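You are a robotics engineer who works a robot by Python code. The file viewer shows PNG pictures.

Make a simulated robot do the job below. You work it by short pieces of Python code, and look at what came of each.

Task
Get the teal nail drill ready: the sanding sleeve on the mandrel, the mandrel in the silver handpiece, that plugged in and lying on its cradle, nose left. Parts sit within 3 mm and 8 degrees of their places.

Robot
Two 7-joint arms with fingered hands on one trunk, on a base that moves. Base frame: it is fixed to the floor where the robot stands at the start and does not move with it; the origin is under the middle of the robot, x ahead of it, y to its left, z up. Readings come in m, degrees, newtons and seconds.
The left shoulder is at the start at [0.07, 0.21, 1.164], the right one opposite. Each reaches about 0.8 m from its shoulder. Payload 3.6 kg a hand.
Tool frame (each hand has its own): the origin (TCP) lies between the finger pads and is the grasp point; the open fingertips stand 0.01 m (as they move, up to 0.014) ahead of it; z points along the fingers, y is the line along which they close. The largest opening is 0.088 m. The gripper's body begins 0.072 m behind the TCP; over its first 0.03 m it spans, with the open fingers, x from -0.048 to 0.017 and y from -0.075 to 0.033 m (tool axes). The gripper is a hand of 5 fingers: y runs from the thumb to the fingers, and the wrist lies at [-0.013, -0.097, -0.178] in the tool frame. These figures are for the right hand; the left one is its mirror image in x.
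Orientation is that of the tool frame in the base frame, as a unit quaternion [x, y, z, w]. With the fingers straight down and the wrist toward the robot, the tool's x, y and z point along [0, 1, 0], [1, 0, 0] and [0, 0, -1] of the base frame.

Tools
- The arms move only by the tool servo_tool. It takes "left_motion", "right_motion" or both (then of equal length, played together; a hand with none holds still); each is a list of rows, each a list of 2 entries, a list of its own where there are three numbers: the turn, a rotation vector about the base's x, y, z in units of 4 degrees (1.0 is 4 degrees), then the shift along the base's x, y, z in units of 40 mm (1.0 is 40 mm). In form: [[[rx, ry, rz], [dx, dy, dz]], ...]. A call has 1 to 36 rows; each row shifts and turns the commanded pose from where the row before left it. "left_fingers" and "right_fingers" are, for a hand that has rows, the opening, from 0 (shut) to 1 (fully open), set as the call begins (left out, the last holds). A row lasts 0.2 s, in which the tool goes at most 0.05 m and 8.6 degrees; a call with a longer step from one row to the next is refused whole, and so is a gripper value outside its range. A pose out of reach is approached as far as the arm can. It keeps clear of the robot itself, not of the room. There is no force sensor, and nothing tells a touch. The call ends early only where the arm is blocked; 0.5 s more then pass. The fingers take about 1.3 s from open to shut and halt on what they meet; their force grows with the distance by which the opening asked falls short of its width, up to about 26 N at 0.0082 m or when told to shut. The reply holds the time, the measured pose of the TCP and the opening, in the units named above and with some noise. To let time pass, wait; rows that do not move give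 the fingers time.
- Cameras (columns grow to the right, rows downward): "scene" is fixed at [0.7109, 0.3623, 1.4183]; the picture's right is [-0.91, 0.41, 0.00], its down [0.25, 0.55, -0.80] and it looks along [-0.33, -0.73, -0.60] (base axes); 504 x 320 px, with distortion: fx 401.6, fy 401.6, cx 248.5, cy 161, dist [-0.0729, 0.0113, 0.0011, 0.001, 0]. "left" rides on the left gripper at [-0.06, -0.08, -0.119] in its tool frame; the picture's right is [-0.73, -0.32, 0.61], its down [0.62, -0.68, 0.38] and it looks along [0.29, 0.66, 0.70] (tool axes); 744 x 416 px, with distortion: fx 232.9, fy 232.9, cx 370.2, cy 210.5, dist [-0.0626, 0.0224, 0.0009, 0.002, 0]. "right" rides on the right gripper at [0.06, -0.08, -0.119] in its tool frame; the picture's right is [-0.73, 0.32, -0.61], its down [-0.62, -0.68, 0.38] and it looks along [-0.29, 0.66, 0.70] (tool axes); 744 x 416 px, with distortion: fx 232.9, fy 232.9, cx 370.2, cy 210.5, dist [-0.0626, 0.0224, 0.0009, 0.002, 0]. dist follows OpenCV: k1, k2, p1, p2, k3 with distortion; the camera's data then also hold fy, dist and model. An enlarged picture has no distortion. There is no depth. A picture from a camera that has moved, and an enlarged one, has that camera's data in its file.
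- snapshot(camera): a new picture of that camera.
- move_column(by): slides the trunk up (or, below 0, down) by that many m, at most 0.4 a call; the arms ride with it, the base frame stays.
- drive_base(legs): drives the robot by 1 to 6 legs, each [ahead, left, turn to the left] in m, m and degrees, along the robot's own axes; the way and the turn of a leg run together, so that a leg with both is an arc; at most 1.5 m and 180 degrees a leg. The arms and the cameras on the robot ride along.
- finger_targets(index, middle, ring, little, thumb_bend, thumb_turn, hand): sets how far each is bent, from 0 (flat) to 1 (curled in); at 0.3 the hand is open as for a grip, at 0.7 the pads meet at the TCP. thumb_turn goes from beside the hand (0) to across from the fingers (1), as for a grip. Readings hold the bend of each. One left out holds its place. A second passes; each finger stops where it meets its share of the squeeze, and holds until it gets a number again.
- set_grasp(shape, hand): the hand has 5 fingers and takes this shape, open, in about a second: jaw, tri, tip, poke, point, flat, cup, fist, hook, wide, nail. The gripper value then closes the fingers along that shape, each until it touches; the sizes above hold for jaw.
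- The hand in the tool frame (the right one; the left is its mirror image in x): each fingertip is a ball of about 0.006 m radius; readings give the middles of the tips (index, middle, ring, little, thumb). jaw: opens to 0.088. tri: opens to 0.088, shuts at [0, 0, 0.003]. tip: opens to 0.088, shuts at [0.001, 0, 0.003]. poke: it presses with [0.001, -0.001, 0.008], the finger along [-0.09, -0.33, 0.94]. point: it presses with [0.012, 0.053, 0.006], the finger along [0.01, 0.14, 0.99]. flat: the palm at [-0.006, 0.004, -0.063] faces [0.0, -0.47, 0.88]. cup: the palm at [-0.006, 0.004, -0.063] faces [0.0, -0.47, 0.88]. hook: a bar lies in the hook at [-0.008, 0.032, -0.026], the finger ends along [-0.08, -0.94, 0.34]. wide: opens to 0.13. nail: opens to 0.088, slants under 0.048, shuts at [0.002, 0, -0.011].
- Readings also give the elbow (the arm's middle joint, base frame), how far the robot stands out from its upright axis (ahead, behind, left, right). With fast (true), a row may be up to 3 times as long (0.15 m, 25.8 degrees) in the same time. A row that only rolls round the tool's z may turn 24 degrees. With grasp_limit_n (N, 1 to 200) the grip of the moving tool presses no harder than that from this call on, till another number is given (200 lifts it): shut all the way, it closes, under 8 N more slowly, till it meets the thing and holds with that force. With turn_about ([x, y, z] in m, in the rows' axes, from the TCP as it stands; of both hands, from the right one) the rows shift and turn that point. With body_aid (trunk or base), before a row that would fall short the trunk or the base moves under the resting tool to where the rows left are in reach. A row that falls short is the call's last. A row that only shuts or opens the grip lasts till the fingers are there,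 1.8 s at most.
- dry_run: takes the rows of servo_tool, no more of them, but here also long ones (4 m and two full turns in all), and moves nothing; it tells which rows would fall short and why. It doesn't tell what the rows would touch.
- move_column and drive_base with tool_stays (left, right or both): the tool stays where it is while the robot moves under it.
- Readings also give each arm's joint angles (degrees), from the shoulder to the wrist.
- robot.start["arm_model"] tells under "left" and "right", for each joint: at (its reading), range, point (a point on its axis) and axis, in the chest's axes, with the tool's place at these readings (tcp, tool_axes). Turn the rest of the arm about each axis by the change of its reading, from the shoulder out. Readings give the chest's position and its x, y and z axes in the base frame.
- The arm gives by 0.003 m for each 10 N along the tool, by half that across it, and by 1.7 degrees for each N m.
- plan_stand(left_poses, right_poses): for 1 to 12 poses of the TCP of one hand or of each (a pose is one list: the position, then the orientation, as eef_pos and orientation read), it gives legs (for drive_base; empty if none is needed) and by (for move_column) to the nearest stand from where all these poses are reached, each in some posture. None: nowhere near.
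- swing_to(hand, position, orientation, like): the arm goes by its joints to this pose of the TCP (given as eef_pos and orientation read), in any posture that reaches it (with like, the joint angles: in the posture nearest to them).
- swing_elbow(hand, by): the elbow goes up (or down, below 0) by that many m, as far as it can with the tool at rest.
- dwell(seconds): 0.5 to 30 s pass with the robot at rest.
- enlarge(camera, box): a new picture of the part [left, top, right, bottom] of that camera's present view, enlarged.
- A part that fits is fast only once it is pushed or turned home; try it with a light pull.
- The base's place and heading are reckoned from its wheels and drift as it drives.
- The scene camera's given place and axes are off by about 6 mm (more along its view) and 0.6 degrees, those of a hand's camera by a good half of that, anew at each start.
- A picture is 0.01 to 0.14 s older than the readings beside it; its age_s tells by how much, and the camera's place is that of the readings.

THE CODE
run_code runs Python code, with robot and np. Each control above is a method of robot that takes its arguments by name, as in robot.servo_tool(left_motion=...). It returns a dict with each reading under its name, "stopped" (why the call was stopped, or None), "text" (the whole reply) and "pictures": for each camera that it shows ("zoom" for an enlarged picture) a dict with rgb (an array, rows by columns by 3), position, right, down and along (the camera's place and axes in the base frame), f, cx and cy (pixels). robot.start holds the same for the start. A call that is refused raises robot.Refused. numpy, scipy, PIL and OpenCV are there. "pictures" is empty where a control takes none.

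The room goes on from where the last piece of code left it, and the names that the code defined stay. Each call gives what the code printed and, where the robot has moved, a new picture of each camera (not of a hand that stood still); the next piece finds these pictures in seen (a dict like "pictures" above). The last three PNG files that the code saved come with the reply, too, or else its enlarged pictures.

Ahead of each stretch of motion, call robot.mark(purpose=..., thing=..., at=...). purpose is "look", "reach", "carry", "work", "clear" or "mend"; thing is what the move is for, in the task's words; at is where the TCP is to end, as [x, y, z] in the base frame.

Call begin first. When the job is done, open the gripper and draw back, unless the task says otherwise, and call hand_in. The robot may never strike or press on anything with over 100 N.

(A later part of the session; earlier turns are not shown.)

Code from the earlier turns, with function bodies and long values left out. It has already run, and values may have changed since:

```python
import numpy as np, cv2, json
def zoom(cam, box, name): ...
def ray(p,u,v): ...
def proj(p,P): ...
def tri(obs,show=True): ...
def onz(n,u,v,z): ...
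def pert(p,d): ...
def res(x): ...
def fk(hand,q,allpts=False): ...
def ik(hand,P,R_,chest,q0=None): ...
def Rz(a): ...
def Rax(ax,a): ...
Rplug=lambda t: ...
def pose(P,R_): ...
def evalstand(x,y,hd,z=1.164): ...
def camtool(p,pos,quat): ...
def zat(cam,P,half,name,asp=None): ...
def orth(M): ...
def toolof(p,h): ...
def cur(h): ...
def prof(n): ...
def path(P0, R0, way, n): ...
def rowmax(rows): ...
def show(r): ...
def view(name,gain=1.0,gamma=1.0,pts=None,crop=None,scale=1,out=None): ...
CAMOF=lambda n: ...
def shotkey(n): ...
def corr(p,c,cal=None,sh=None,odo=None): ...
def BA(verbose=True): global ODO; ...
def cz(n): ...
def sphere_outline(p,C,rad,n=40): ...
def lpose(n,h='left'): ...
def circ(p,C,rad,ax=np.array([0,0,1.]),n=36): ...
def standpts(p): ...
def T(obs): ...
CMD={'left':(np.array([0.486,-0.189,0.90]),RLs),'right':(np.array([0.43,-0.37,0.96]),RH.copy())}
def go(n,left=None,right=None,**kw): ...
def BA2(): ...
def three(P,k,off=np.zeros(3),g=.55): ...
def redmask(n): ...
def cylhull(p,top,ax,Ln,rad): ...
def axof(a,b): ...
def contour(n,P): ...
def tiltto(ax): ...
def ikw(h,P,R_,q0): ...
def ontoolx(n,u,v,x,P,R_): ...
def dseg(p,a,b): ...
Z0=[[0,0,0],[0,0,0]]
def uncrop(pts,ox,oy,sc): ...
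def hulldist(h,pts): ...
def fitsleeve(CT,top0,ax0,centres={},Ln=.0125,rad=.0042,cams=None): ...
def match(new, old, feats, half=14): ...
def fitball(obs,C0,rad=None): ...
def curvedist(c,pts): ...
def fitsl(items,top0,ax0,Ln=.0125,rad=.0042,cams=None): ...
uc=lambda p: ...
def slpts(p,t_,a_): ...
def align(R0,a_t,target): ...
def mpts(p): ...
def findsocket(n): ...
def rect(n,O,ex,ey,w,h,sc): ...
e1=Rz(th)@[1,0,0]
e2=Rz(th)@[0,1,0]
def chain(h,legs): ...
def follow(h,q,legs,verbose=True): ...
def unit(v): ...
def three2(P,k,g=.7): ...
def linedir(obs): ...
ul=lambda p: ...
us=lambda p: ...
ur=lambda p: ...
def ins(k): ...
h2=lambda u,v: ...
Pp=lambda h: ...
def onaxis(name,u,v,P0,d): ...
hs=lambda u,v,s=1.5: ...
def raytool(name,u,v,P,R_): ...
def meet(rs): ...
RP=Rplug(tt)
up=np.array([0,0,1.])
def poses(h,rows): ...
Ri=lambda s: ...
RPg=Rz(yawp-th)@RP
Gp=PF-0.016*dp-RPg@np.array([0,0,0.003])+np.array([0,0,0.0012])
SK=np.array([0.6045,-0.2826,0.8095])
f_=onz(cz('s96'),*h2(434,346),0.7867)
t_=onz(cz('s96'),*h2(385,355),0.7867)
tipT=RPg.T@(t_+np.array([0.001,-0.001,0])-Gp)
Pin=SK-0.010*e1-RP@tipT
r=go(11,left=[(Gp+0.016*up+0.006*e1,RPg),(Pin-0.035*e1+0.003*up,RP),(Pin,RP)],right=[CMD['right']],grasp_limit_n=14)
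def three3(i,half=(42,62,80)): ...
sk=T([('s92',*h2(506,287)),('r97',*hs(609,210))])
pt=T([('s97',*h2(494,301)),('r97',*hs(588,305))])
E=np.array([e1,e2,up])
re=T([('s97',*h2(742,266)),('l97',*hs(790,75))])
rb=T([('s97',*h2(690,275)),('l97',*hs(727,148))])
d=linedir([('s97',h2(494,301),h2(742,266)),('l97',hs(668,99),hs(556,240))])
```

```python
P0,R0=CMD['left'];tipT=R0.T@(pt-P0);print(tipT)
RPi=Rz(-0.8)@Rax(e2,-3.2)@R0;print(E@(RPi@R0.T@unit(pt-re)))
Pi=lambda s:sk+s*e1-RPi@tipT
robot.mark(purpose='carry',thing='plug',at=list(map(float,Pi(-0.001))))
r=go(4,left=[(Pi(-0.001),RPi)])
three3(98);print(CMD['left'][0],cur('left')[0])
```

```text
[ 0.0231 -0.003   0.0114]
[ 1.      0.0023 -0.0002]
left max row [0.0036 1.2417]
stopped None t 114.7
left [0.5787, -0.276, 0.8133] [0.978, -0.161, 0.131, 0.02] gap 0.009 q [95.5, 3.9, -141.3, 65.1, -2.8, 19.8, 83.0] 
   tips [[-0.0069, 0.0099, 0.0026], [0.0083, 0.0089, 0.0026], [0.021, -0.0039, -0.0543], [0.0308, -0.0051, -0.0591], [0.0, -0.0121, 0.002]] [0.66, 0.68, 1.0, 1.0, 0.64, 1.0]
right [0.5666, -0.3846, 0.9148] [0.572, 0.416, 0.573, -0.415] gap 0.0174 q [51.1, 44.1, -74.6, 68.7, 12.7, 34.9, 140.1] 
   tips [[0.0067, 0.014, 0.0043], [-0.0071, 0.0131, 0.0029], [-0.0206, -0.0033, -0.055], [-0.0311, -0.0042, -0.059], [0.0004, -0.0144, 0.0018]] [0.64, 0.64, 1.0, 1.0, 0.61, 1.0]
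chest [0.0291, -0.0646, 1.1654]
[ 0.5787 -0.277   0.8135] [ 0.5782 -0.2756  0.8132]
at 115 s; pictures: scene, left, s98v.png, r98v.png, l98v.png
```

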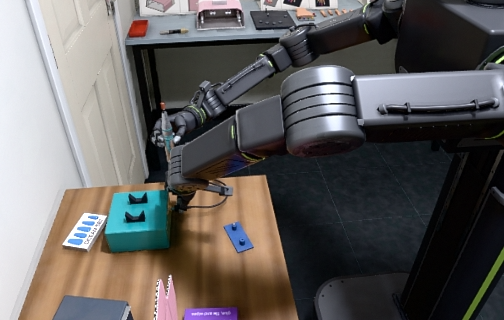

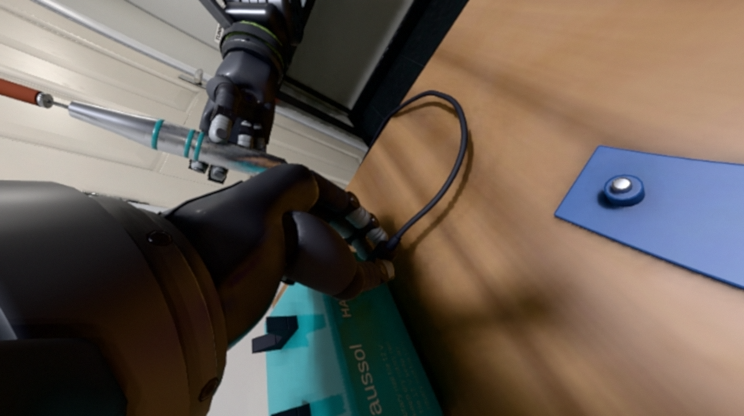

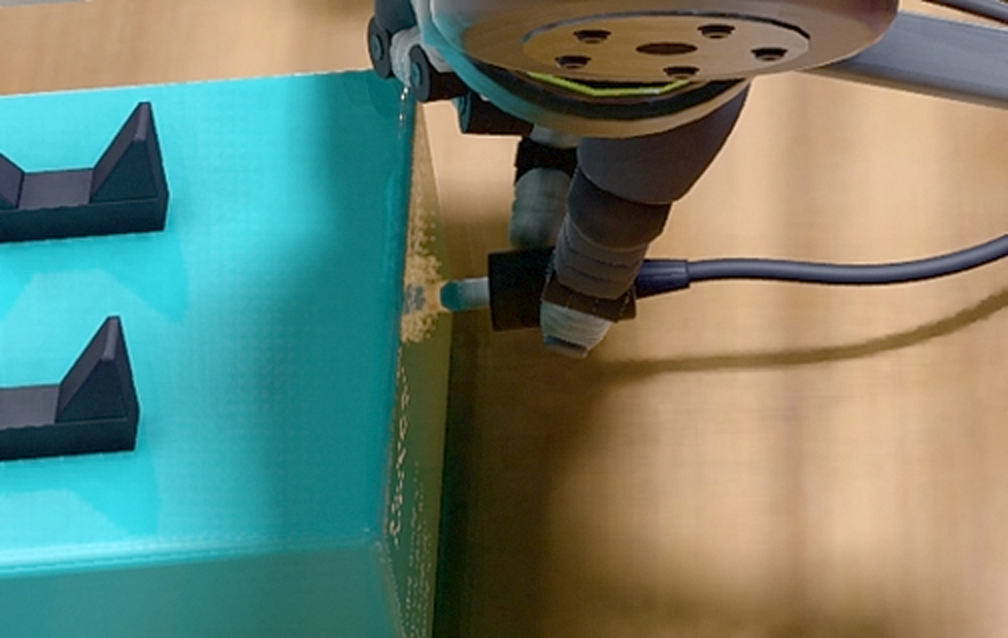

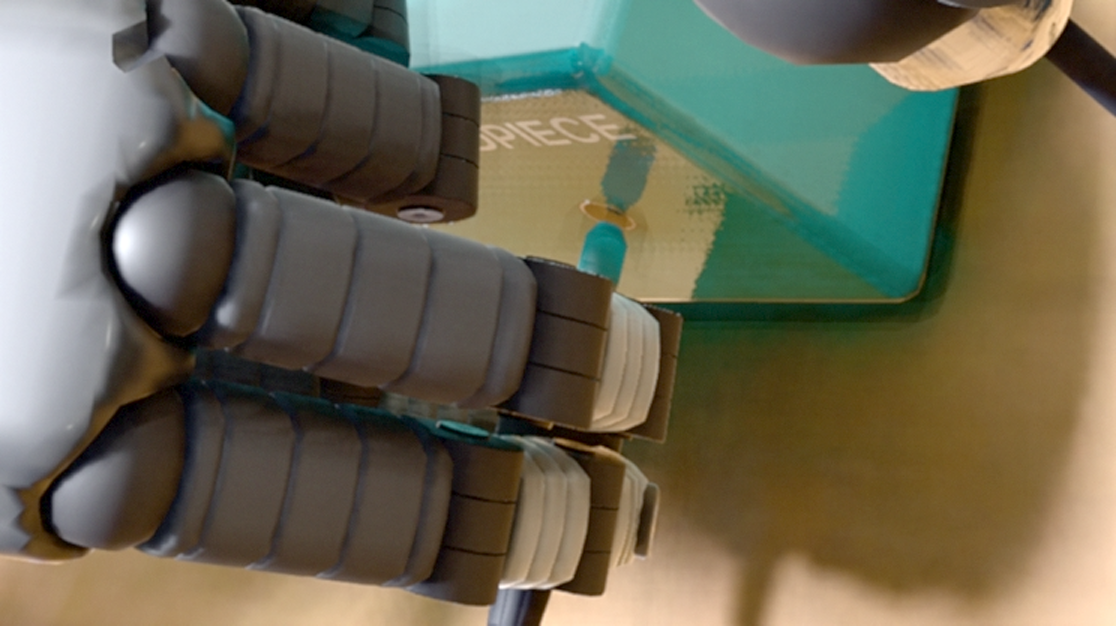

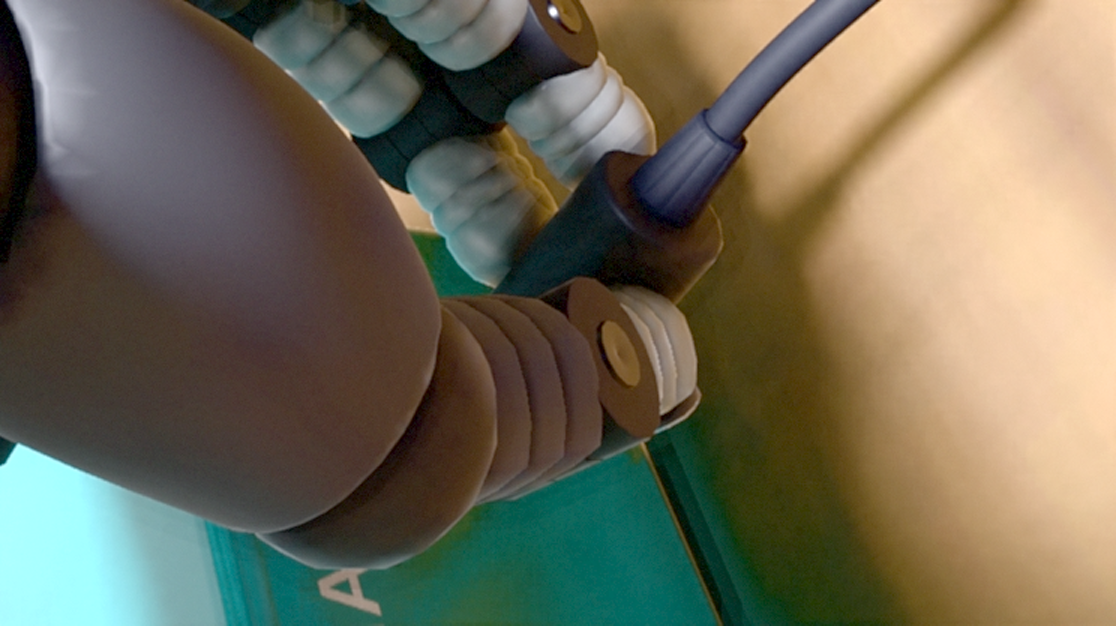

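```python
sk2=T([('s92',*h2(506,287)),('r98',*hs(608,215))]);pt2=T([('s98',*h2(441,296)),('r98',*hs(607,226))]);print(E@(pt2-sk2)*1000)
robot.mark(purpose='work',thing='plug',at=list(map(float,Pi(0.011))))
r=go(6,left=[(Pi(0.011),RPi)])
three3(99);print(CMD['left'][0],cur('left')[0])
```

```text
[ 0.6041 -0.2826  0.8083] res mm [np.float64(0.0), np.float64(0.0)]
[ 0.6027 -0.2827  0.8084] res mm [np.float64(0.1), np.float64(0.1)]
[-1.3357 -0.5463  0.0904]
left max row [0.0033 0.    ]
stopped None t 116.2
left [0.5846, -0.2794, 0.8151] [0.978, -0.163, 0.129, 0.02] gap 0.009 q [93.2, 5.2, -136.2, 61.6, -14.2, 23.3, 90.6] 
   tips [[-0.0071, 0.0108, 0.0031], [0.0079, 0.0083, 0.0033], [0.0209, -0.0042, -0.0545], [0.0308, -0.0051, -0.0591], [-0.0037, -0.0106, 0.0021]] [0.65, 0.69, 1.0, 1.0, 0.64, 1.0]
right [0.5649, -0.385, 0.9155] [0.572, 0.416, 0.573, -0.415] gap 0.0174 q [52.0, 44.6, -75.4, 69.4, 13.5, 34.4, 140.1] 
   tips [[0.0067, 0.014, 0.0043], [-0.0071, 0.0131, 0.0029], [-0.0206, -0.0033, -0.055], [-0.0311, -0.0042, -0.059], [0.0004, -0.0144, 0.0018]] [0.64, 0.64, 1.0, 1.0, 0.61, 1.0]
chest [0.0269, -0.0633, 1.1611]
[ 0.5901 -0.2807  0.8135] [ 0.5861 -0.2802  0.8137]
at 116 s; pictures: scene, left, s99v.png, r99v.png, l99v.png
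```

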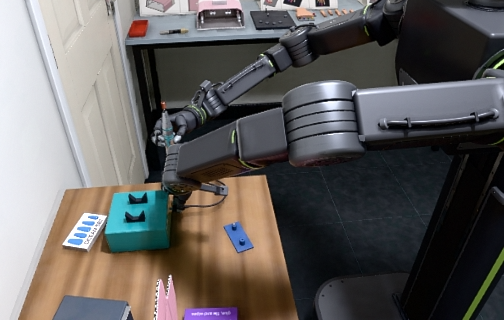

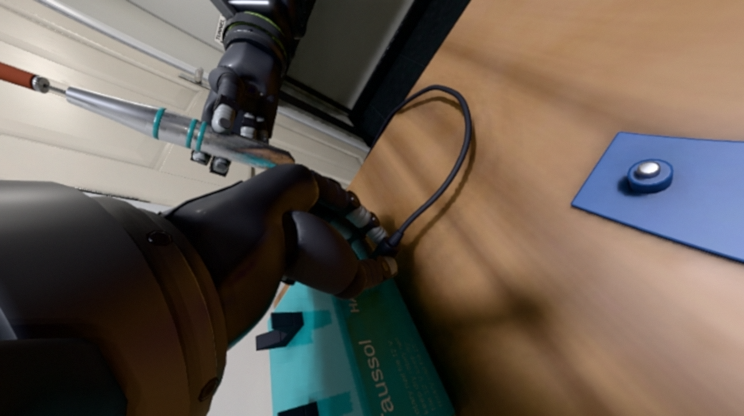

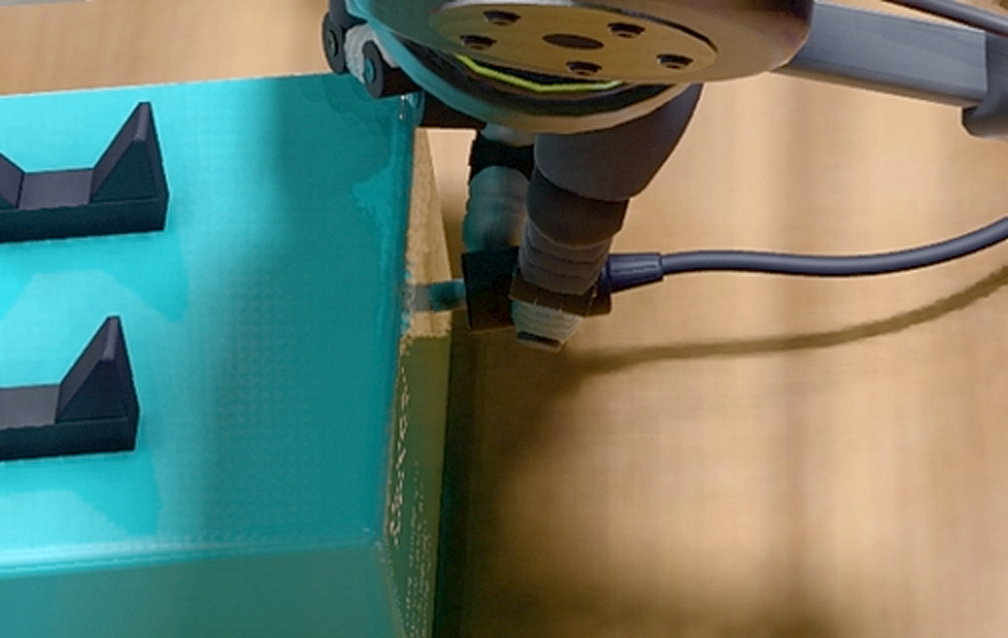

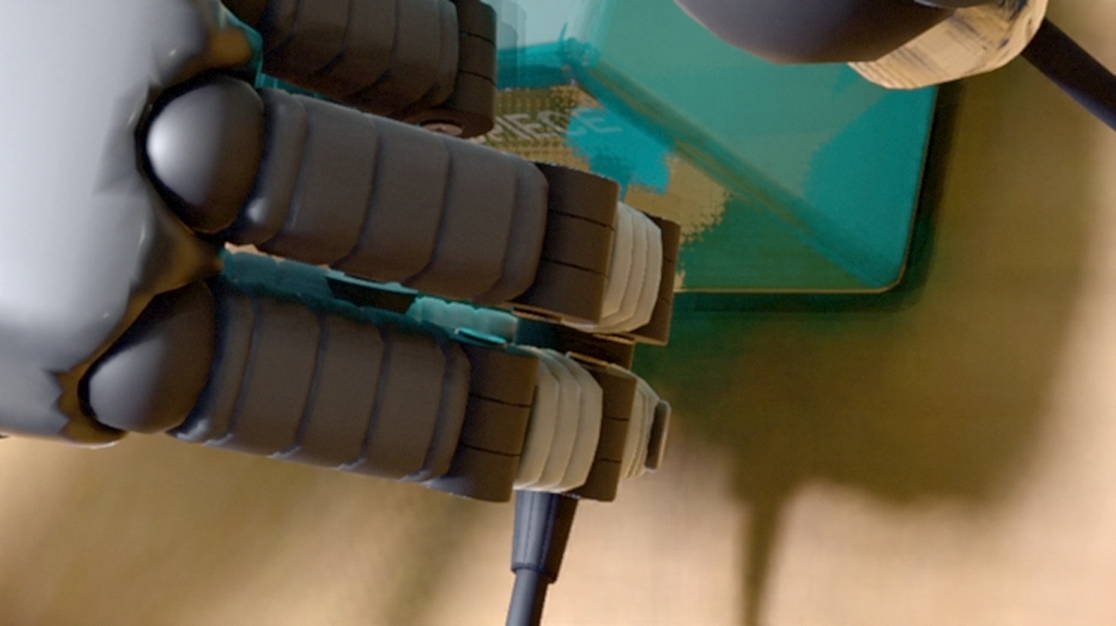

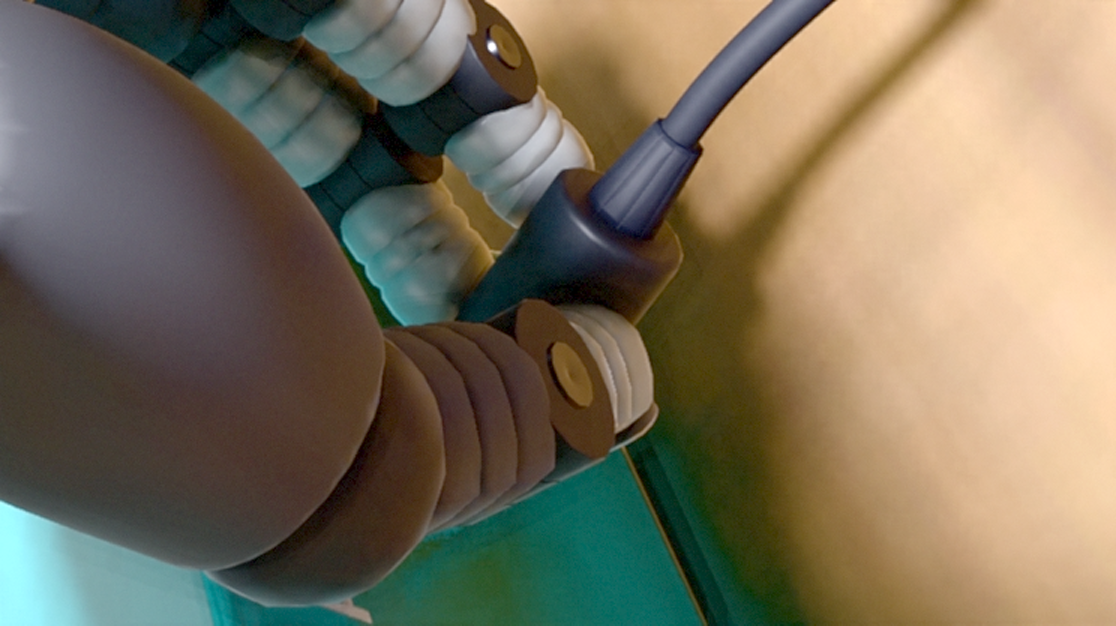

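```python
robot.mark(purpose='work',thing='plug',at=list(map(float,Pi(0.016))))
rows=[Z0,Z0]+path(*CMD['left'],[(Pi(0.016),RPi)],2)
r=robot.servo_tool(left_motion=rows,grasp_limit_n=24);CMD['left']=(Pi(0.016),RPi);show(r)
three3(100);print(CMD['left'][0],cur('left')[0])
```

```text
stopped None t 117.6
left [0.5906, -0.2812, 0.8163] [0.978, -0.163, 0.129, 0.021] gap 0.0076 q [92.2, 5.6, -133.8, 59.6, -18.4, 25.2, 93.0] 
   tips [[-0.0037, 0.0065, 0.0017], [0.0095, 0.0059, 0.002], [0.0209, -0.0042, -0.0545], [0.0308, -0.0051, -0.0591], [-0.0028, -0.0071, 0.0012]] [0.71, 0.7, 1.0, 1.0, 0.66, 1.0]
right [0.5651, -0.3849, 0.9156] [0.572, 0.416, 0.573, -0.415] gap 0.0174 q [52.3, 44.8, -75.5, 69.8, 13.4, 34.1, 140.4] 
   tips [[0.0067, 0.014, 0.0043], [-0.0071, 0.0146, 0.0023], [-0.0206, -0.0033, -0.055], [-0.0311, -0.0042, -0.059], [0.0004, -0.0144, 0.0018]] [0.64, 0.63, 1.0, 1.0, 0.61, 1.0]
chest [0.0256, -0.0638, 1.1565]
[ 0.5949 -0.2822  0.8135] [ 0.5935 -0.2812  0.8182]
at 118 s; pictures: scene, left, s100v.png, r100v.png, l100v.png
```

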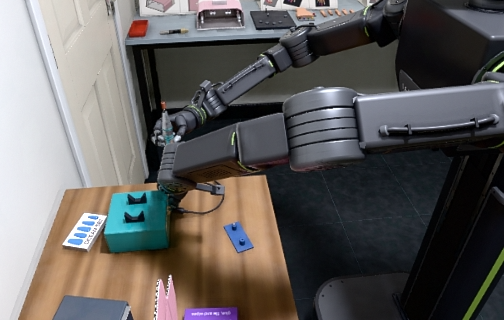

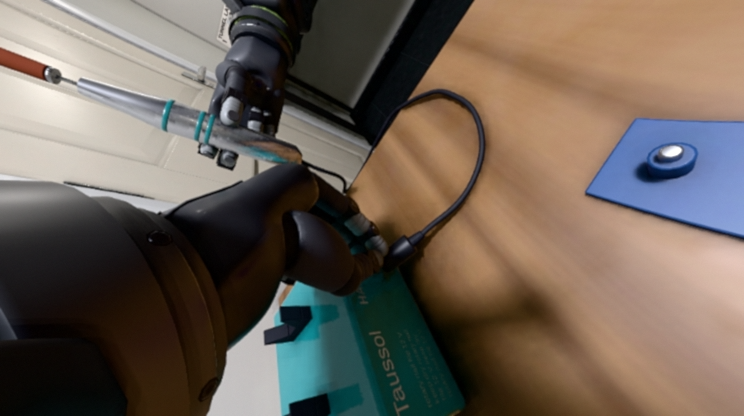

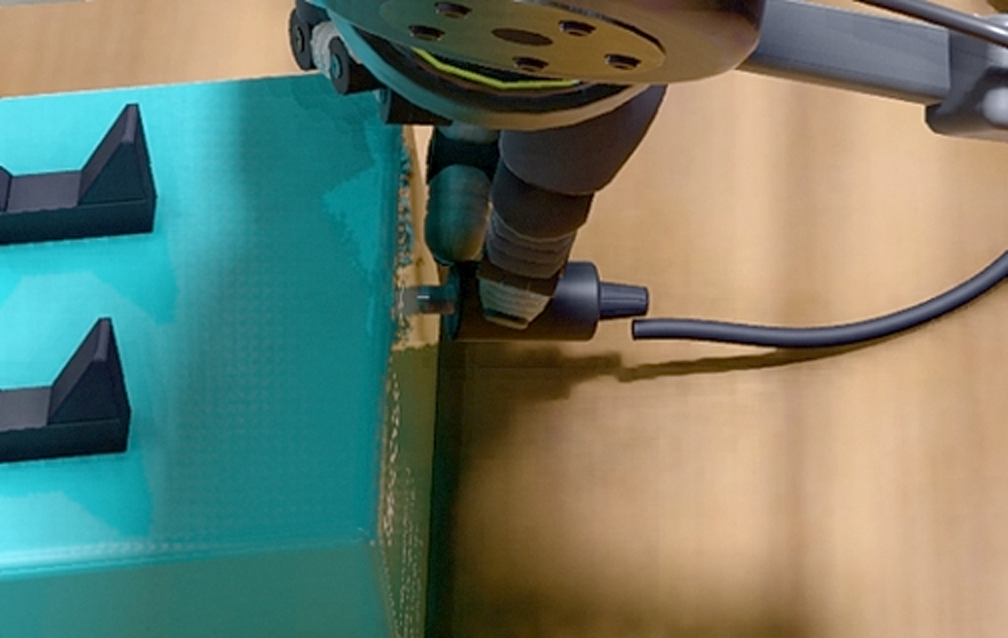

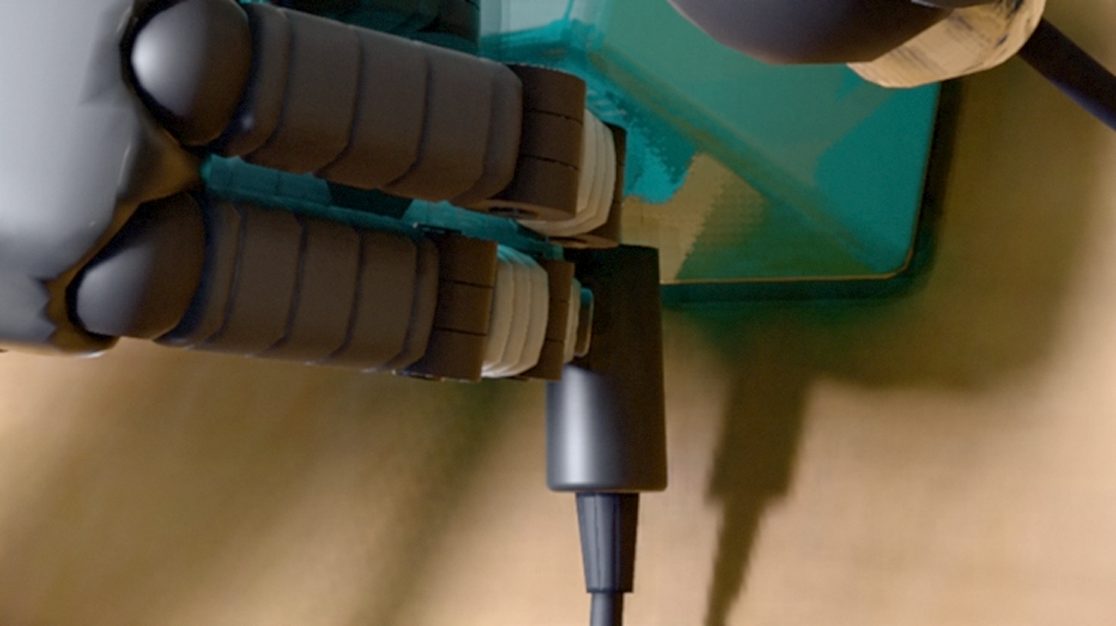

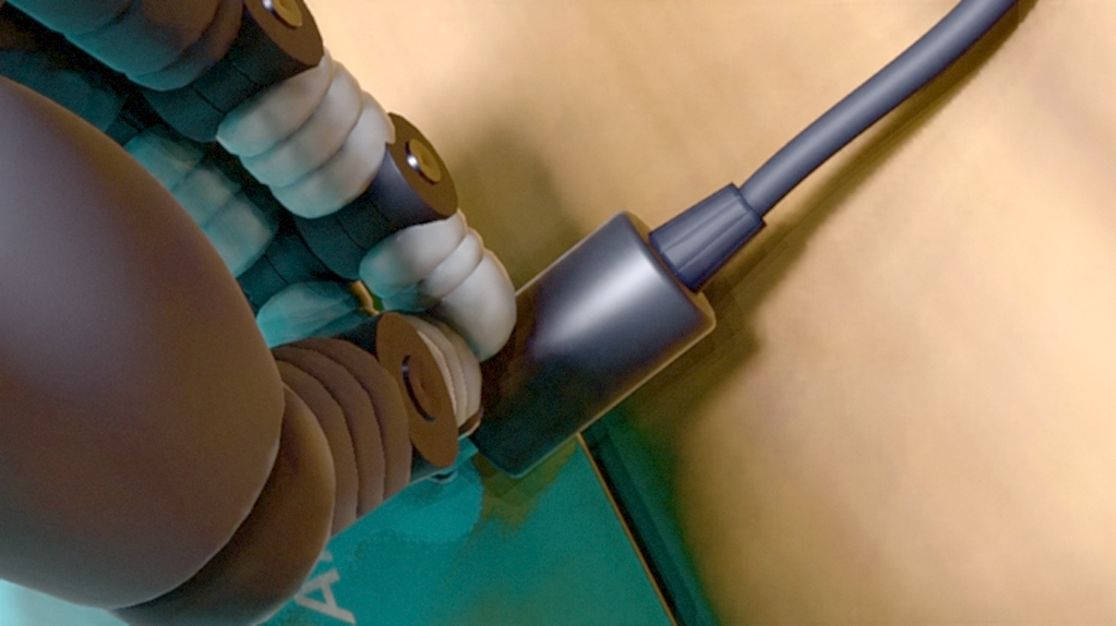

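```python
three3(101);print(cur('left')[0])
```

```text
[ 0.5935 -0.2812  0.8182]
at 118 s; pictures: s101v.png, r101v.png, l101v.png
```

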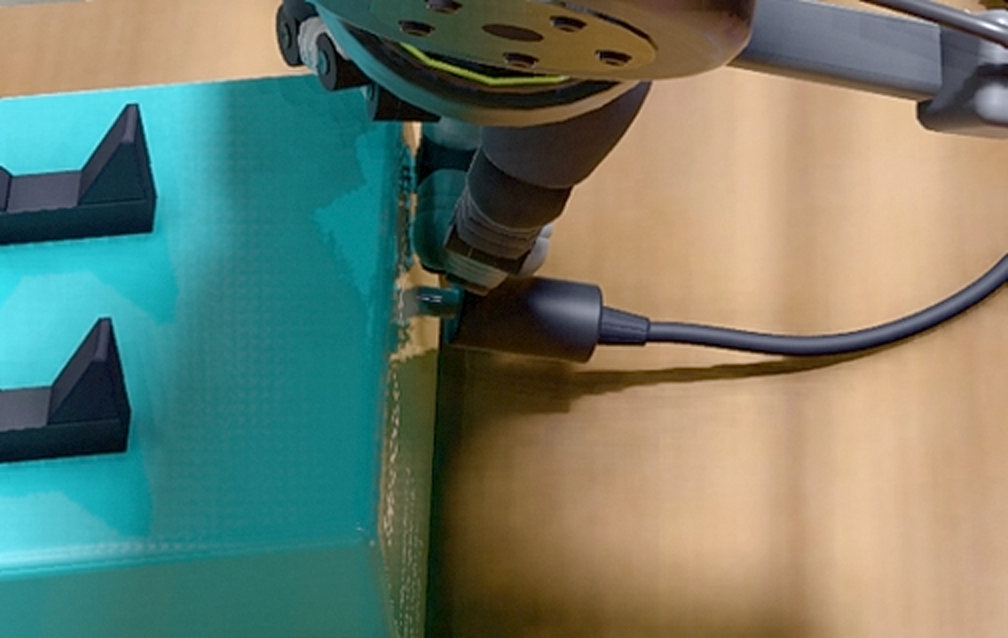

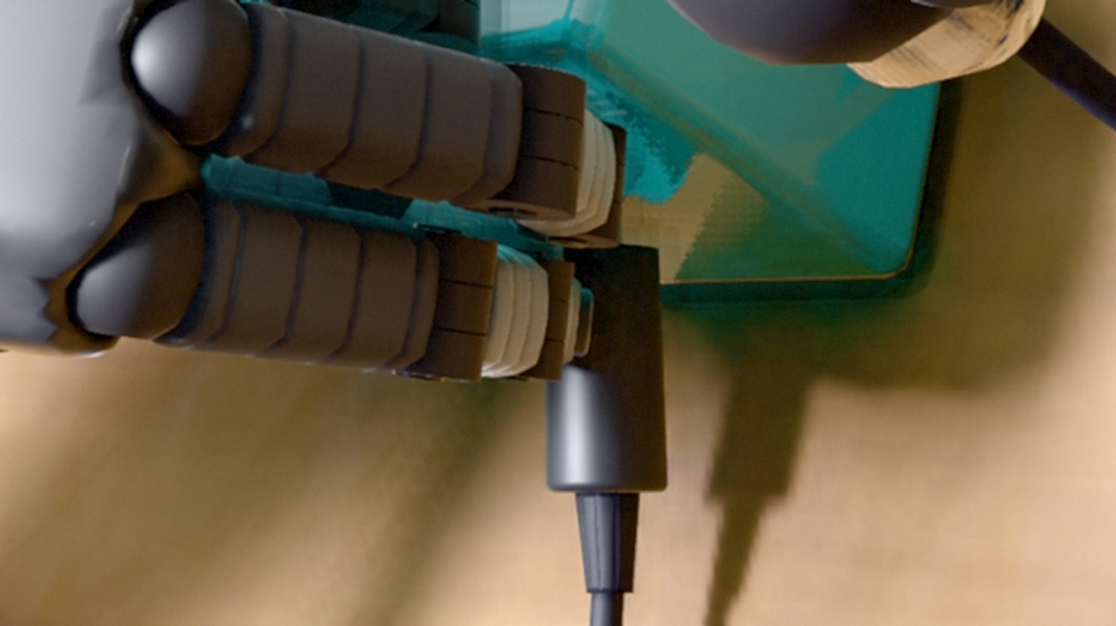

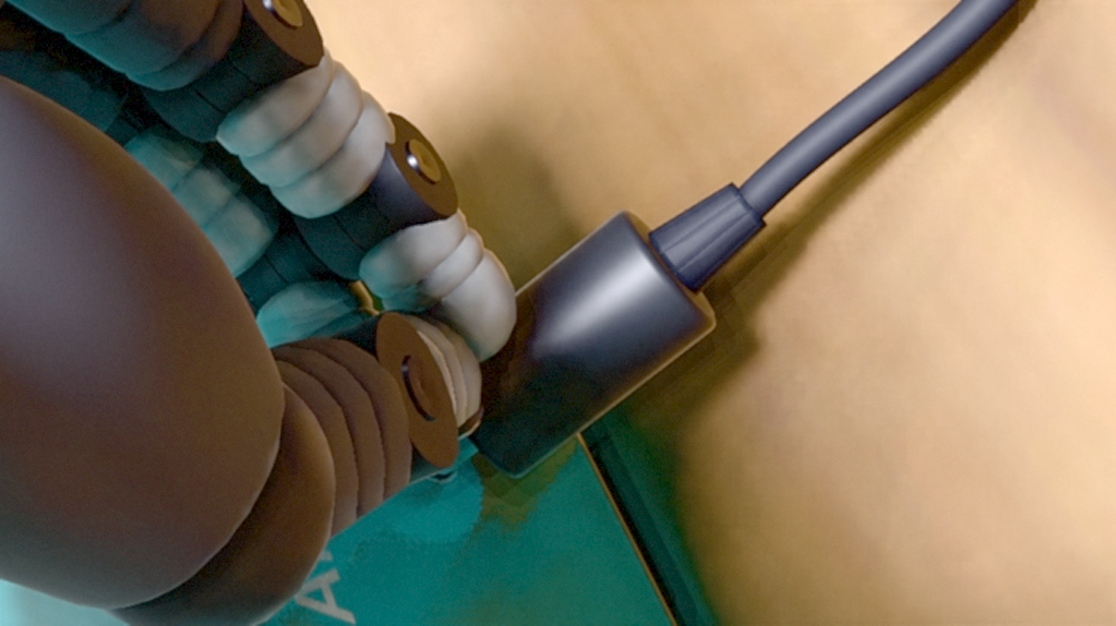

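```python
rb=T([('s101',*h2(597,323)),('r101',*hs(607,488)),('l101',*hs(671,270))])
re=T([('s101',*h2(648,331)),('r101',*hs(607,592)),('l101',*hs(748,205))])
d=linedir([('s101',h2(457,314),h2(648,331)),('r101',hs(601,247),hs(607,592)),('l101',hs(748,205),hs(671,270))]);print(E@d)
sk3=sk+0.002*e1
print('rear',E@(rb-sk3)*1000,'relief',E@(re-sk3)*1000,'shoulder',E@(rb+0.0257*d-sk3)*1000,'tip',E@(rb+0.035*d-sk3)*1000)
view('s101',1.6,0.6,scale=5,crop=(170,90,350,200),pts=[proj(cz('s101'),sk3)])
r=robot.snapshot(camera='scene');show(r)
```

```text
[ 0.5777 -0.2753  0.7978] res mm [np.float64(1.1), np.float64(0.4), np.float64(0.9)]
[ 0.5685 -0.2731  0.7943] res mm [np.float64(0.7), np.float64(0.2), np.float64(0.8)]
dir [ 0.9233 -0.2001  0.3278] res deg [-0.27 -0.07 -0.27]
[0.9401 0.0934 0.3278]
rear [-29.8198  -1.365  -10.7868] relief [-39.2305  -2.0484 -14.2822] shoulder [-5.6584  1.0349 -2.3633] tip [3.0849 1.9034 0.6848]
Traceback (most recent call last):
  File "code132", line 8, in <module>
    r=robot.snapshot(camera='scene');show(r)
                                     ~~~~^^^
  File "code13", line 29, in show
    print('stopped',r['stopped'],'t',r['time'])
                                     ~^^^^^^^^
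KeyError: 'time'
at 118 s; pictures: s101v.png
```

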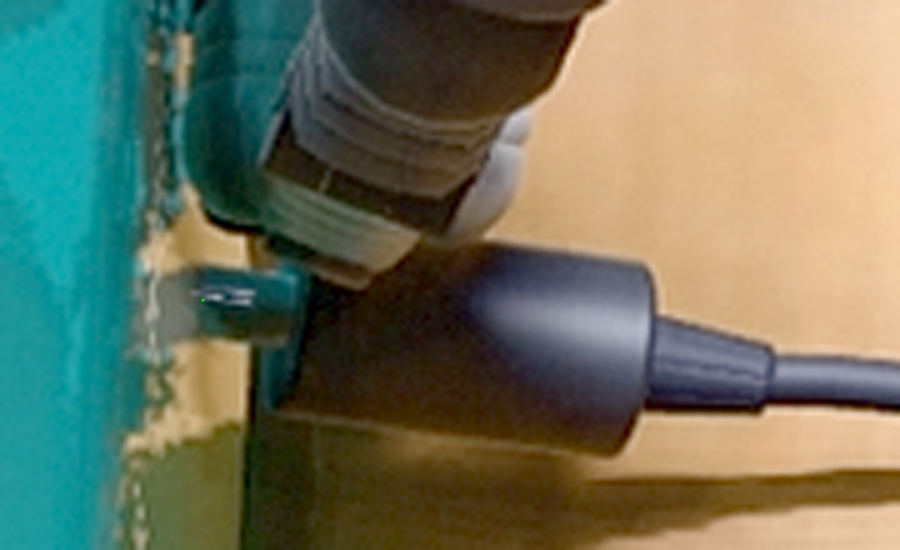

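```python
Rt=Rplug(35)
P0=CMD['left'][0]
Pab=sk3-0.040*e1+0.026*up
robot.mark(purpose='mend',thing='plug',at=list(map(float,Pab)))
r=go(8,left=[(P0-0.003*e1+0.009*up,RPi),(P0-0.010*e1+0.018*up,Rplug(20)),(Pab,Rt)],left_fingers=0.3,grasp_limit_n=6)
three3(102);print(cur('left')[0])
```

```text
left max row [0.0088 4.5267]
stopped None t 119.9
left [0.569, -0.2701, 0.8352] [0.943, -0.147, 0.296, 0.048] gap 0.0259 q [103.2, 7.8, -143.6, 88.4, -21.7, -11.7, 92.6] 
   tips [[-0.008, 0.0192, 0.0025], [0.0081, 0.0184, 0.0029], [0.0213, -0.0057, -0.0477], [0.0296, -0.0071, -0.0519], [0.0007, -0.0197, 0.0035]] [0.58, 0.58, 0.95, 0.96, 0.58, 1.0]
right [0.5652, -0.3843, 0.9142] [0.572, 0.416, 0.573, -0.415] gap 0.018 q [52.2, 45.0, -75.4, 70.3, 13.5, 34.0, 140.3] 
   tips [[0.0067, 0.014, 0.0043], [-0.0076, 0.0128, 0.0029], [-0.0206, -0.0033, -0.055], [-0.0311, -0.0042, -0.059], [0.0005, -0.0157, 0.0019]] [0.63, 0.64, 1.0, 1.0, 0.61, 1.0]
chest [0.0285, -0.0649, 1.1554]
[ 0.5671 -0.2707  0.835 ]
at 120 s; pictures: scene, left, s102v.png, r102v.png, l102v.png
```

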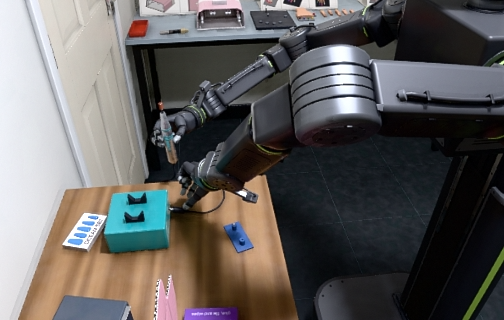

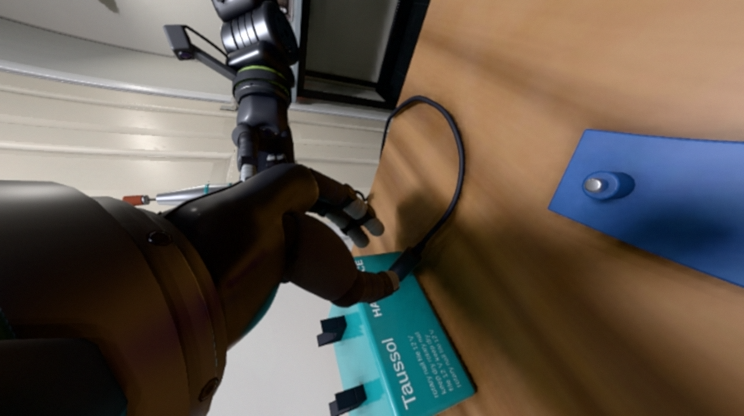

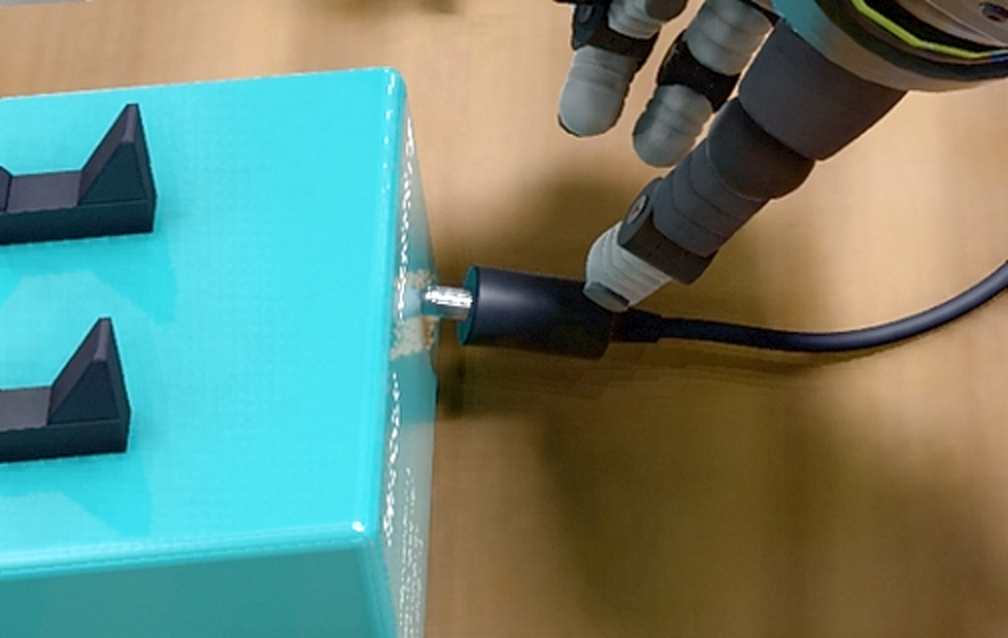

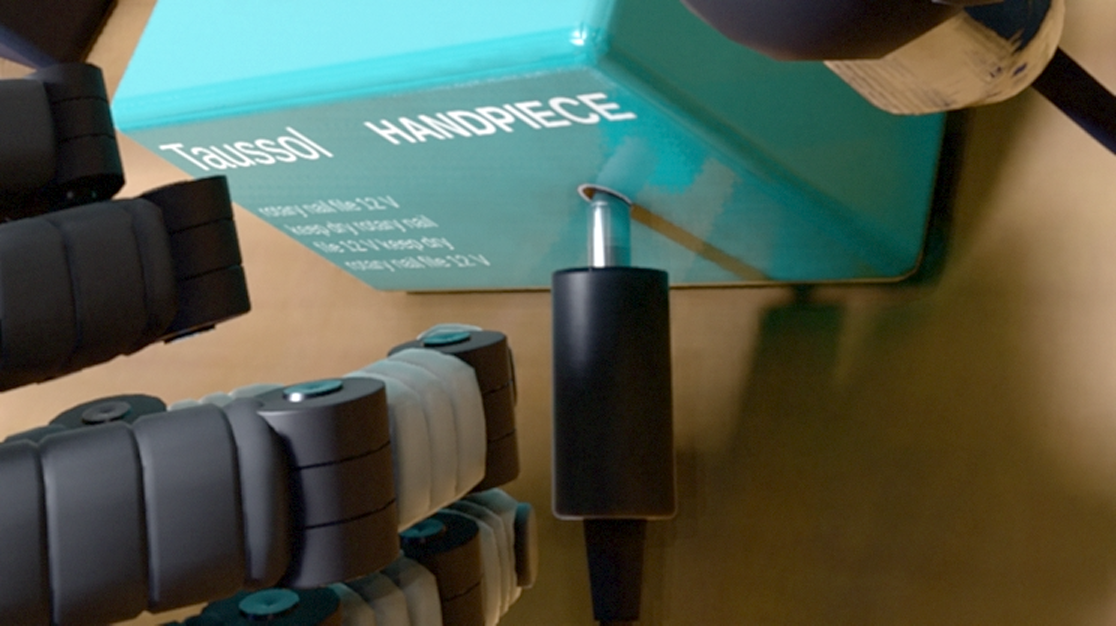

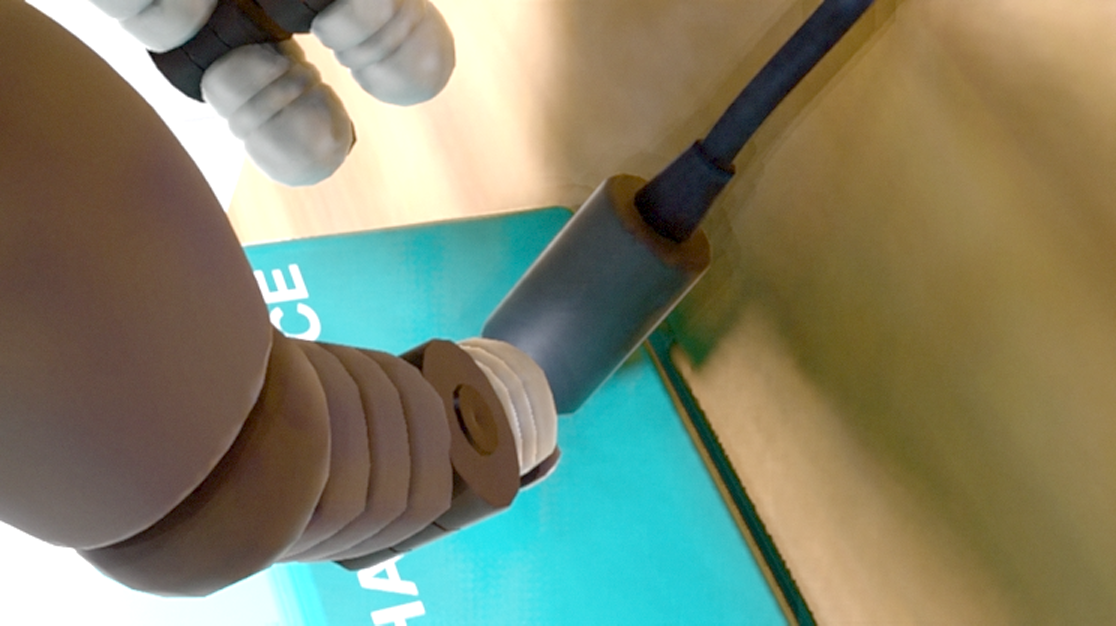

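```python
robot.mark(purpose='mend',thing='plug',at=list(map(float,Pab)))
r=robot.set_grasp(shape='tip',hand='left');show(r)
three3(103);print(cur('left')[0])
```

```text
stopped None t 120.8
left [0.5694, -0.27, 0.8354] [0.943, -0.149, 0.295, 0.047] gap 0.0811 q [103.2, 7.8, -143.6, 88.3, -21.7, -11.5, 92.6] 
   tips [[-0.0005, 0.048, 0.0024], [0.0085, -0.0027, -0.0372], [0.0213, -0.0057, -0.0477], [0.0296, -0.0071, -0.0519], [-0.0007, -0.0495, 0.0022]] [0.31, 0.92, 0.95, 0.96, 0.34, 0.98]
right [0.5651, -0.3844, 0.9141] [0.572, 0.416, 0.573, -0.415] gap 0.018 q [52.2, 45.0, -75.4, 70.3, 13.5, 34.0, 140.3] 
   tips [[0.0067, 0.014, 0.0043], [-0.0076, 0.0128, 0.0029], [-0.0206, -0.0033, -0.055], [-0.0311, -0.0042, -0.059], [0.0009, -0.0148, 0.0019]] [0.63, 0.64, 1.0, 1.0, 0.61, 1.0]
chest [0.0285, -0.065, 1.1554]
[ 0.5675 -0.2707  0.8351]
at 122 s; pictures: scene, left, s103v.png, r103v.png, l103v.png
```

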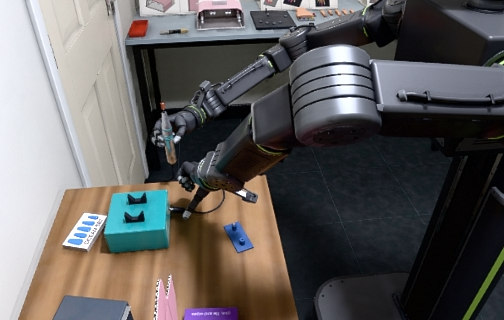

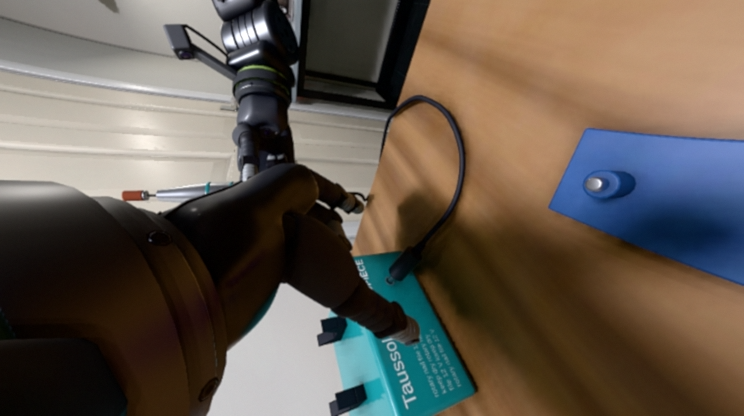

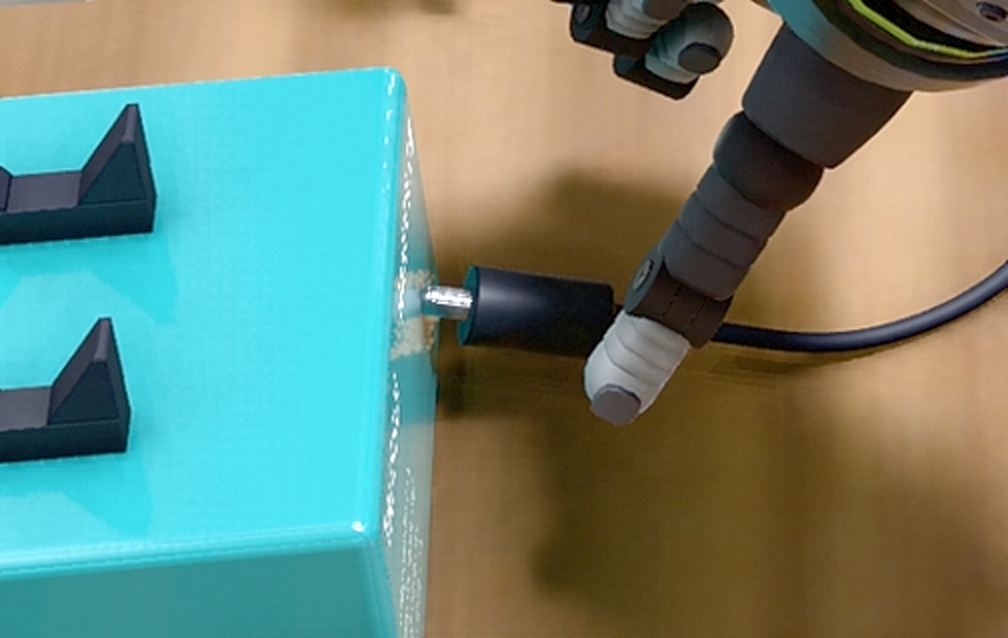

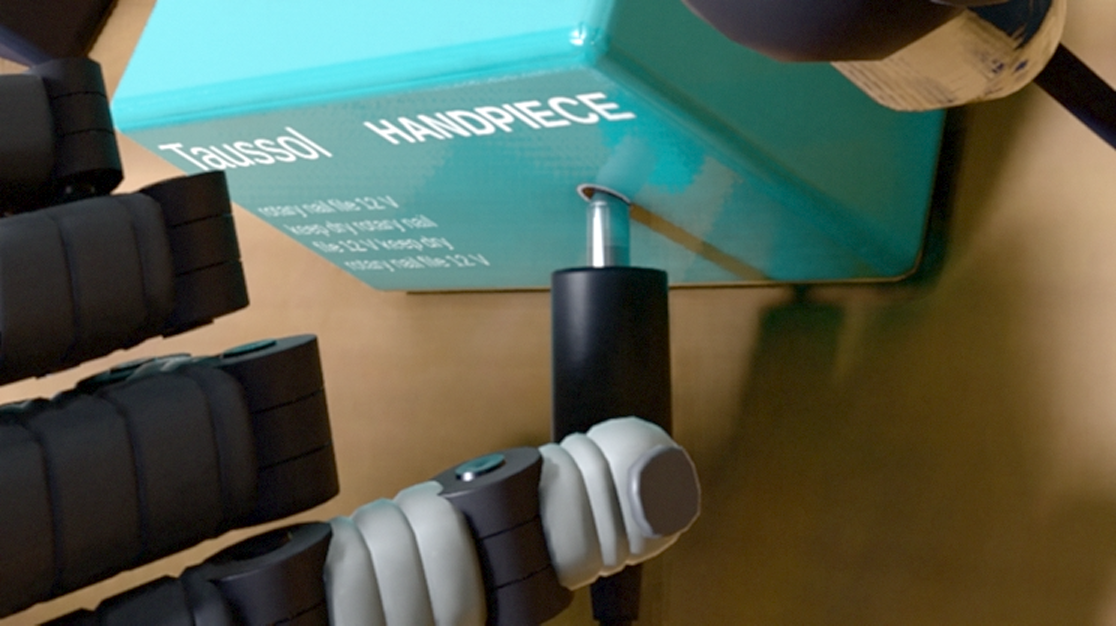

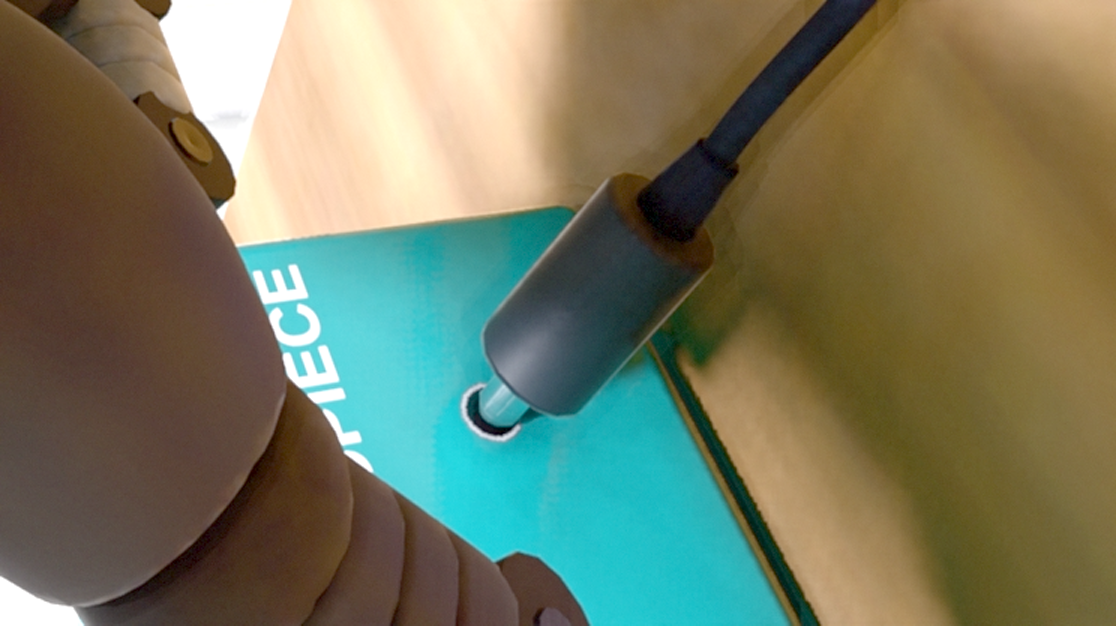

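```python
rb=T([('s102',*h2(606,322)),('r102',*hs(615,516)),('l103',*hs(664,220))])
re=T([('s102',*h2(660,327)),('r102',*hs(617,620)),('l103',*hs(717,157))])
sh=T([('s103',*h2(467,306)),('r103',*hs(610,274)),('l103',*hs(529,377))])
sk4=T([('s103',*h2(423,299)),('r103',*hs(605,197)),('l103',*hs(492,412))])
d=unit(sh-re);print(E@d,np.linalg.norm(sh-rb),np.linalg.norm(rb-re))
print('rear',E@(rb-sk4)*1000,'relief',E@(re-sk4)*1000,'shoulder',E@(sh-sk4)*1000,'tip',E@(sh+0.0093*d-sk4)*1000)
# fingertip positions from the pictures, against the readings
ti=T([('r103',*hs(645,482)),('l103',*hs(645,482))]) if False else None
Pl,Rl=lpose('l103');print(Pl,CMD['left'][0])
o,rr=ray(cz('l103'),*hs(690,188));print('relief mid ray miss',np.linalg.norm(np.cross((rb+re)/2-o,rr)), 'perp offset',((rb+re)/2-o)-(((rb+re)/2-o)@rr)*rr)
for nm,tp in [('index',[-0.0005,0.048,0.0024]),('thumb',[-0.0007,-0.0495,0.0022])]:
    X=CMD['left'][0]+CMD['left'][1]@np.array(tp);print(nm,X,proj(cz('r103'),X)*1.5,proj(cz('s103'),X)*2)
```

```text
[ 0.5749 -0.2756  0.7974] res mm [np.float64(0.5), np.float64(0.3), np.float64(0.6)]
[ 0.5656 -0.2735  0.7941] res mm [np.float64(0.5), np.float64(0.3), np.float64(0.7)]
[ 0.5988 -0.2808  0.8066] res mm [np.float64(0.4), np.float64(1.0), np.float64(1.2)]
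[ 0.6061 -0.2828  0.8096] res mm [np.float64(0.5), np.float64(0.2), np.float64(0.6)]
[0.9346 0.0922 0.3435] 0.026125856094251675 0.01011894099480604
rear [-31.8727  -2.7011 -12.2074] relief [-41.3892  -3.6339 -15.5179] shoulder [-7.5156 -0.2933 -3.0698] tip [1.1764 0.5639 0.1244]
[ 0.5675 -0.2707  0.8351] [ 0.5684 -0.2709  0.8346]
relief mid ray miss 0.0006846633979427544 perp offset [-0.0002  0.0003 -0.0006]
index [ 0.5546 -0.3169  0.8324] [636.533  469.5546] [624.9566  14.0593]
thumb [ 0.5843 -0.224   0.8324] [150.3549 425.9392] [619.6298 379.6731]
at 122 s; pictures: none, as the robot has not moved
```

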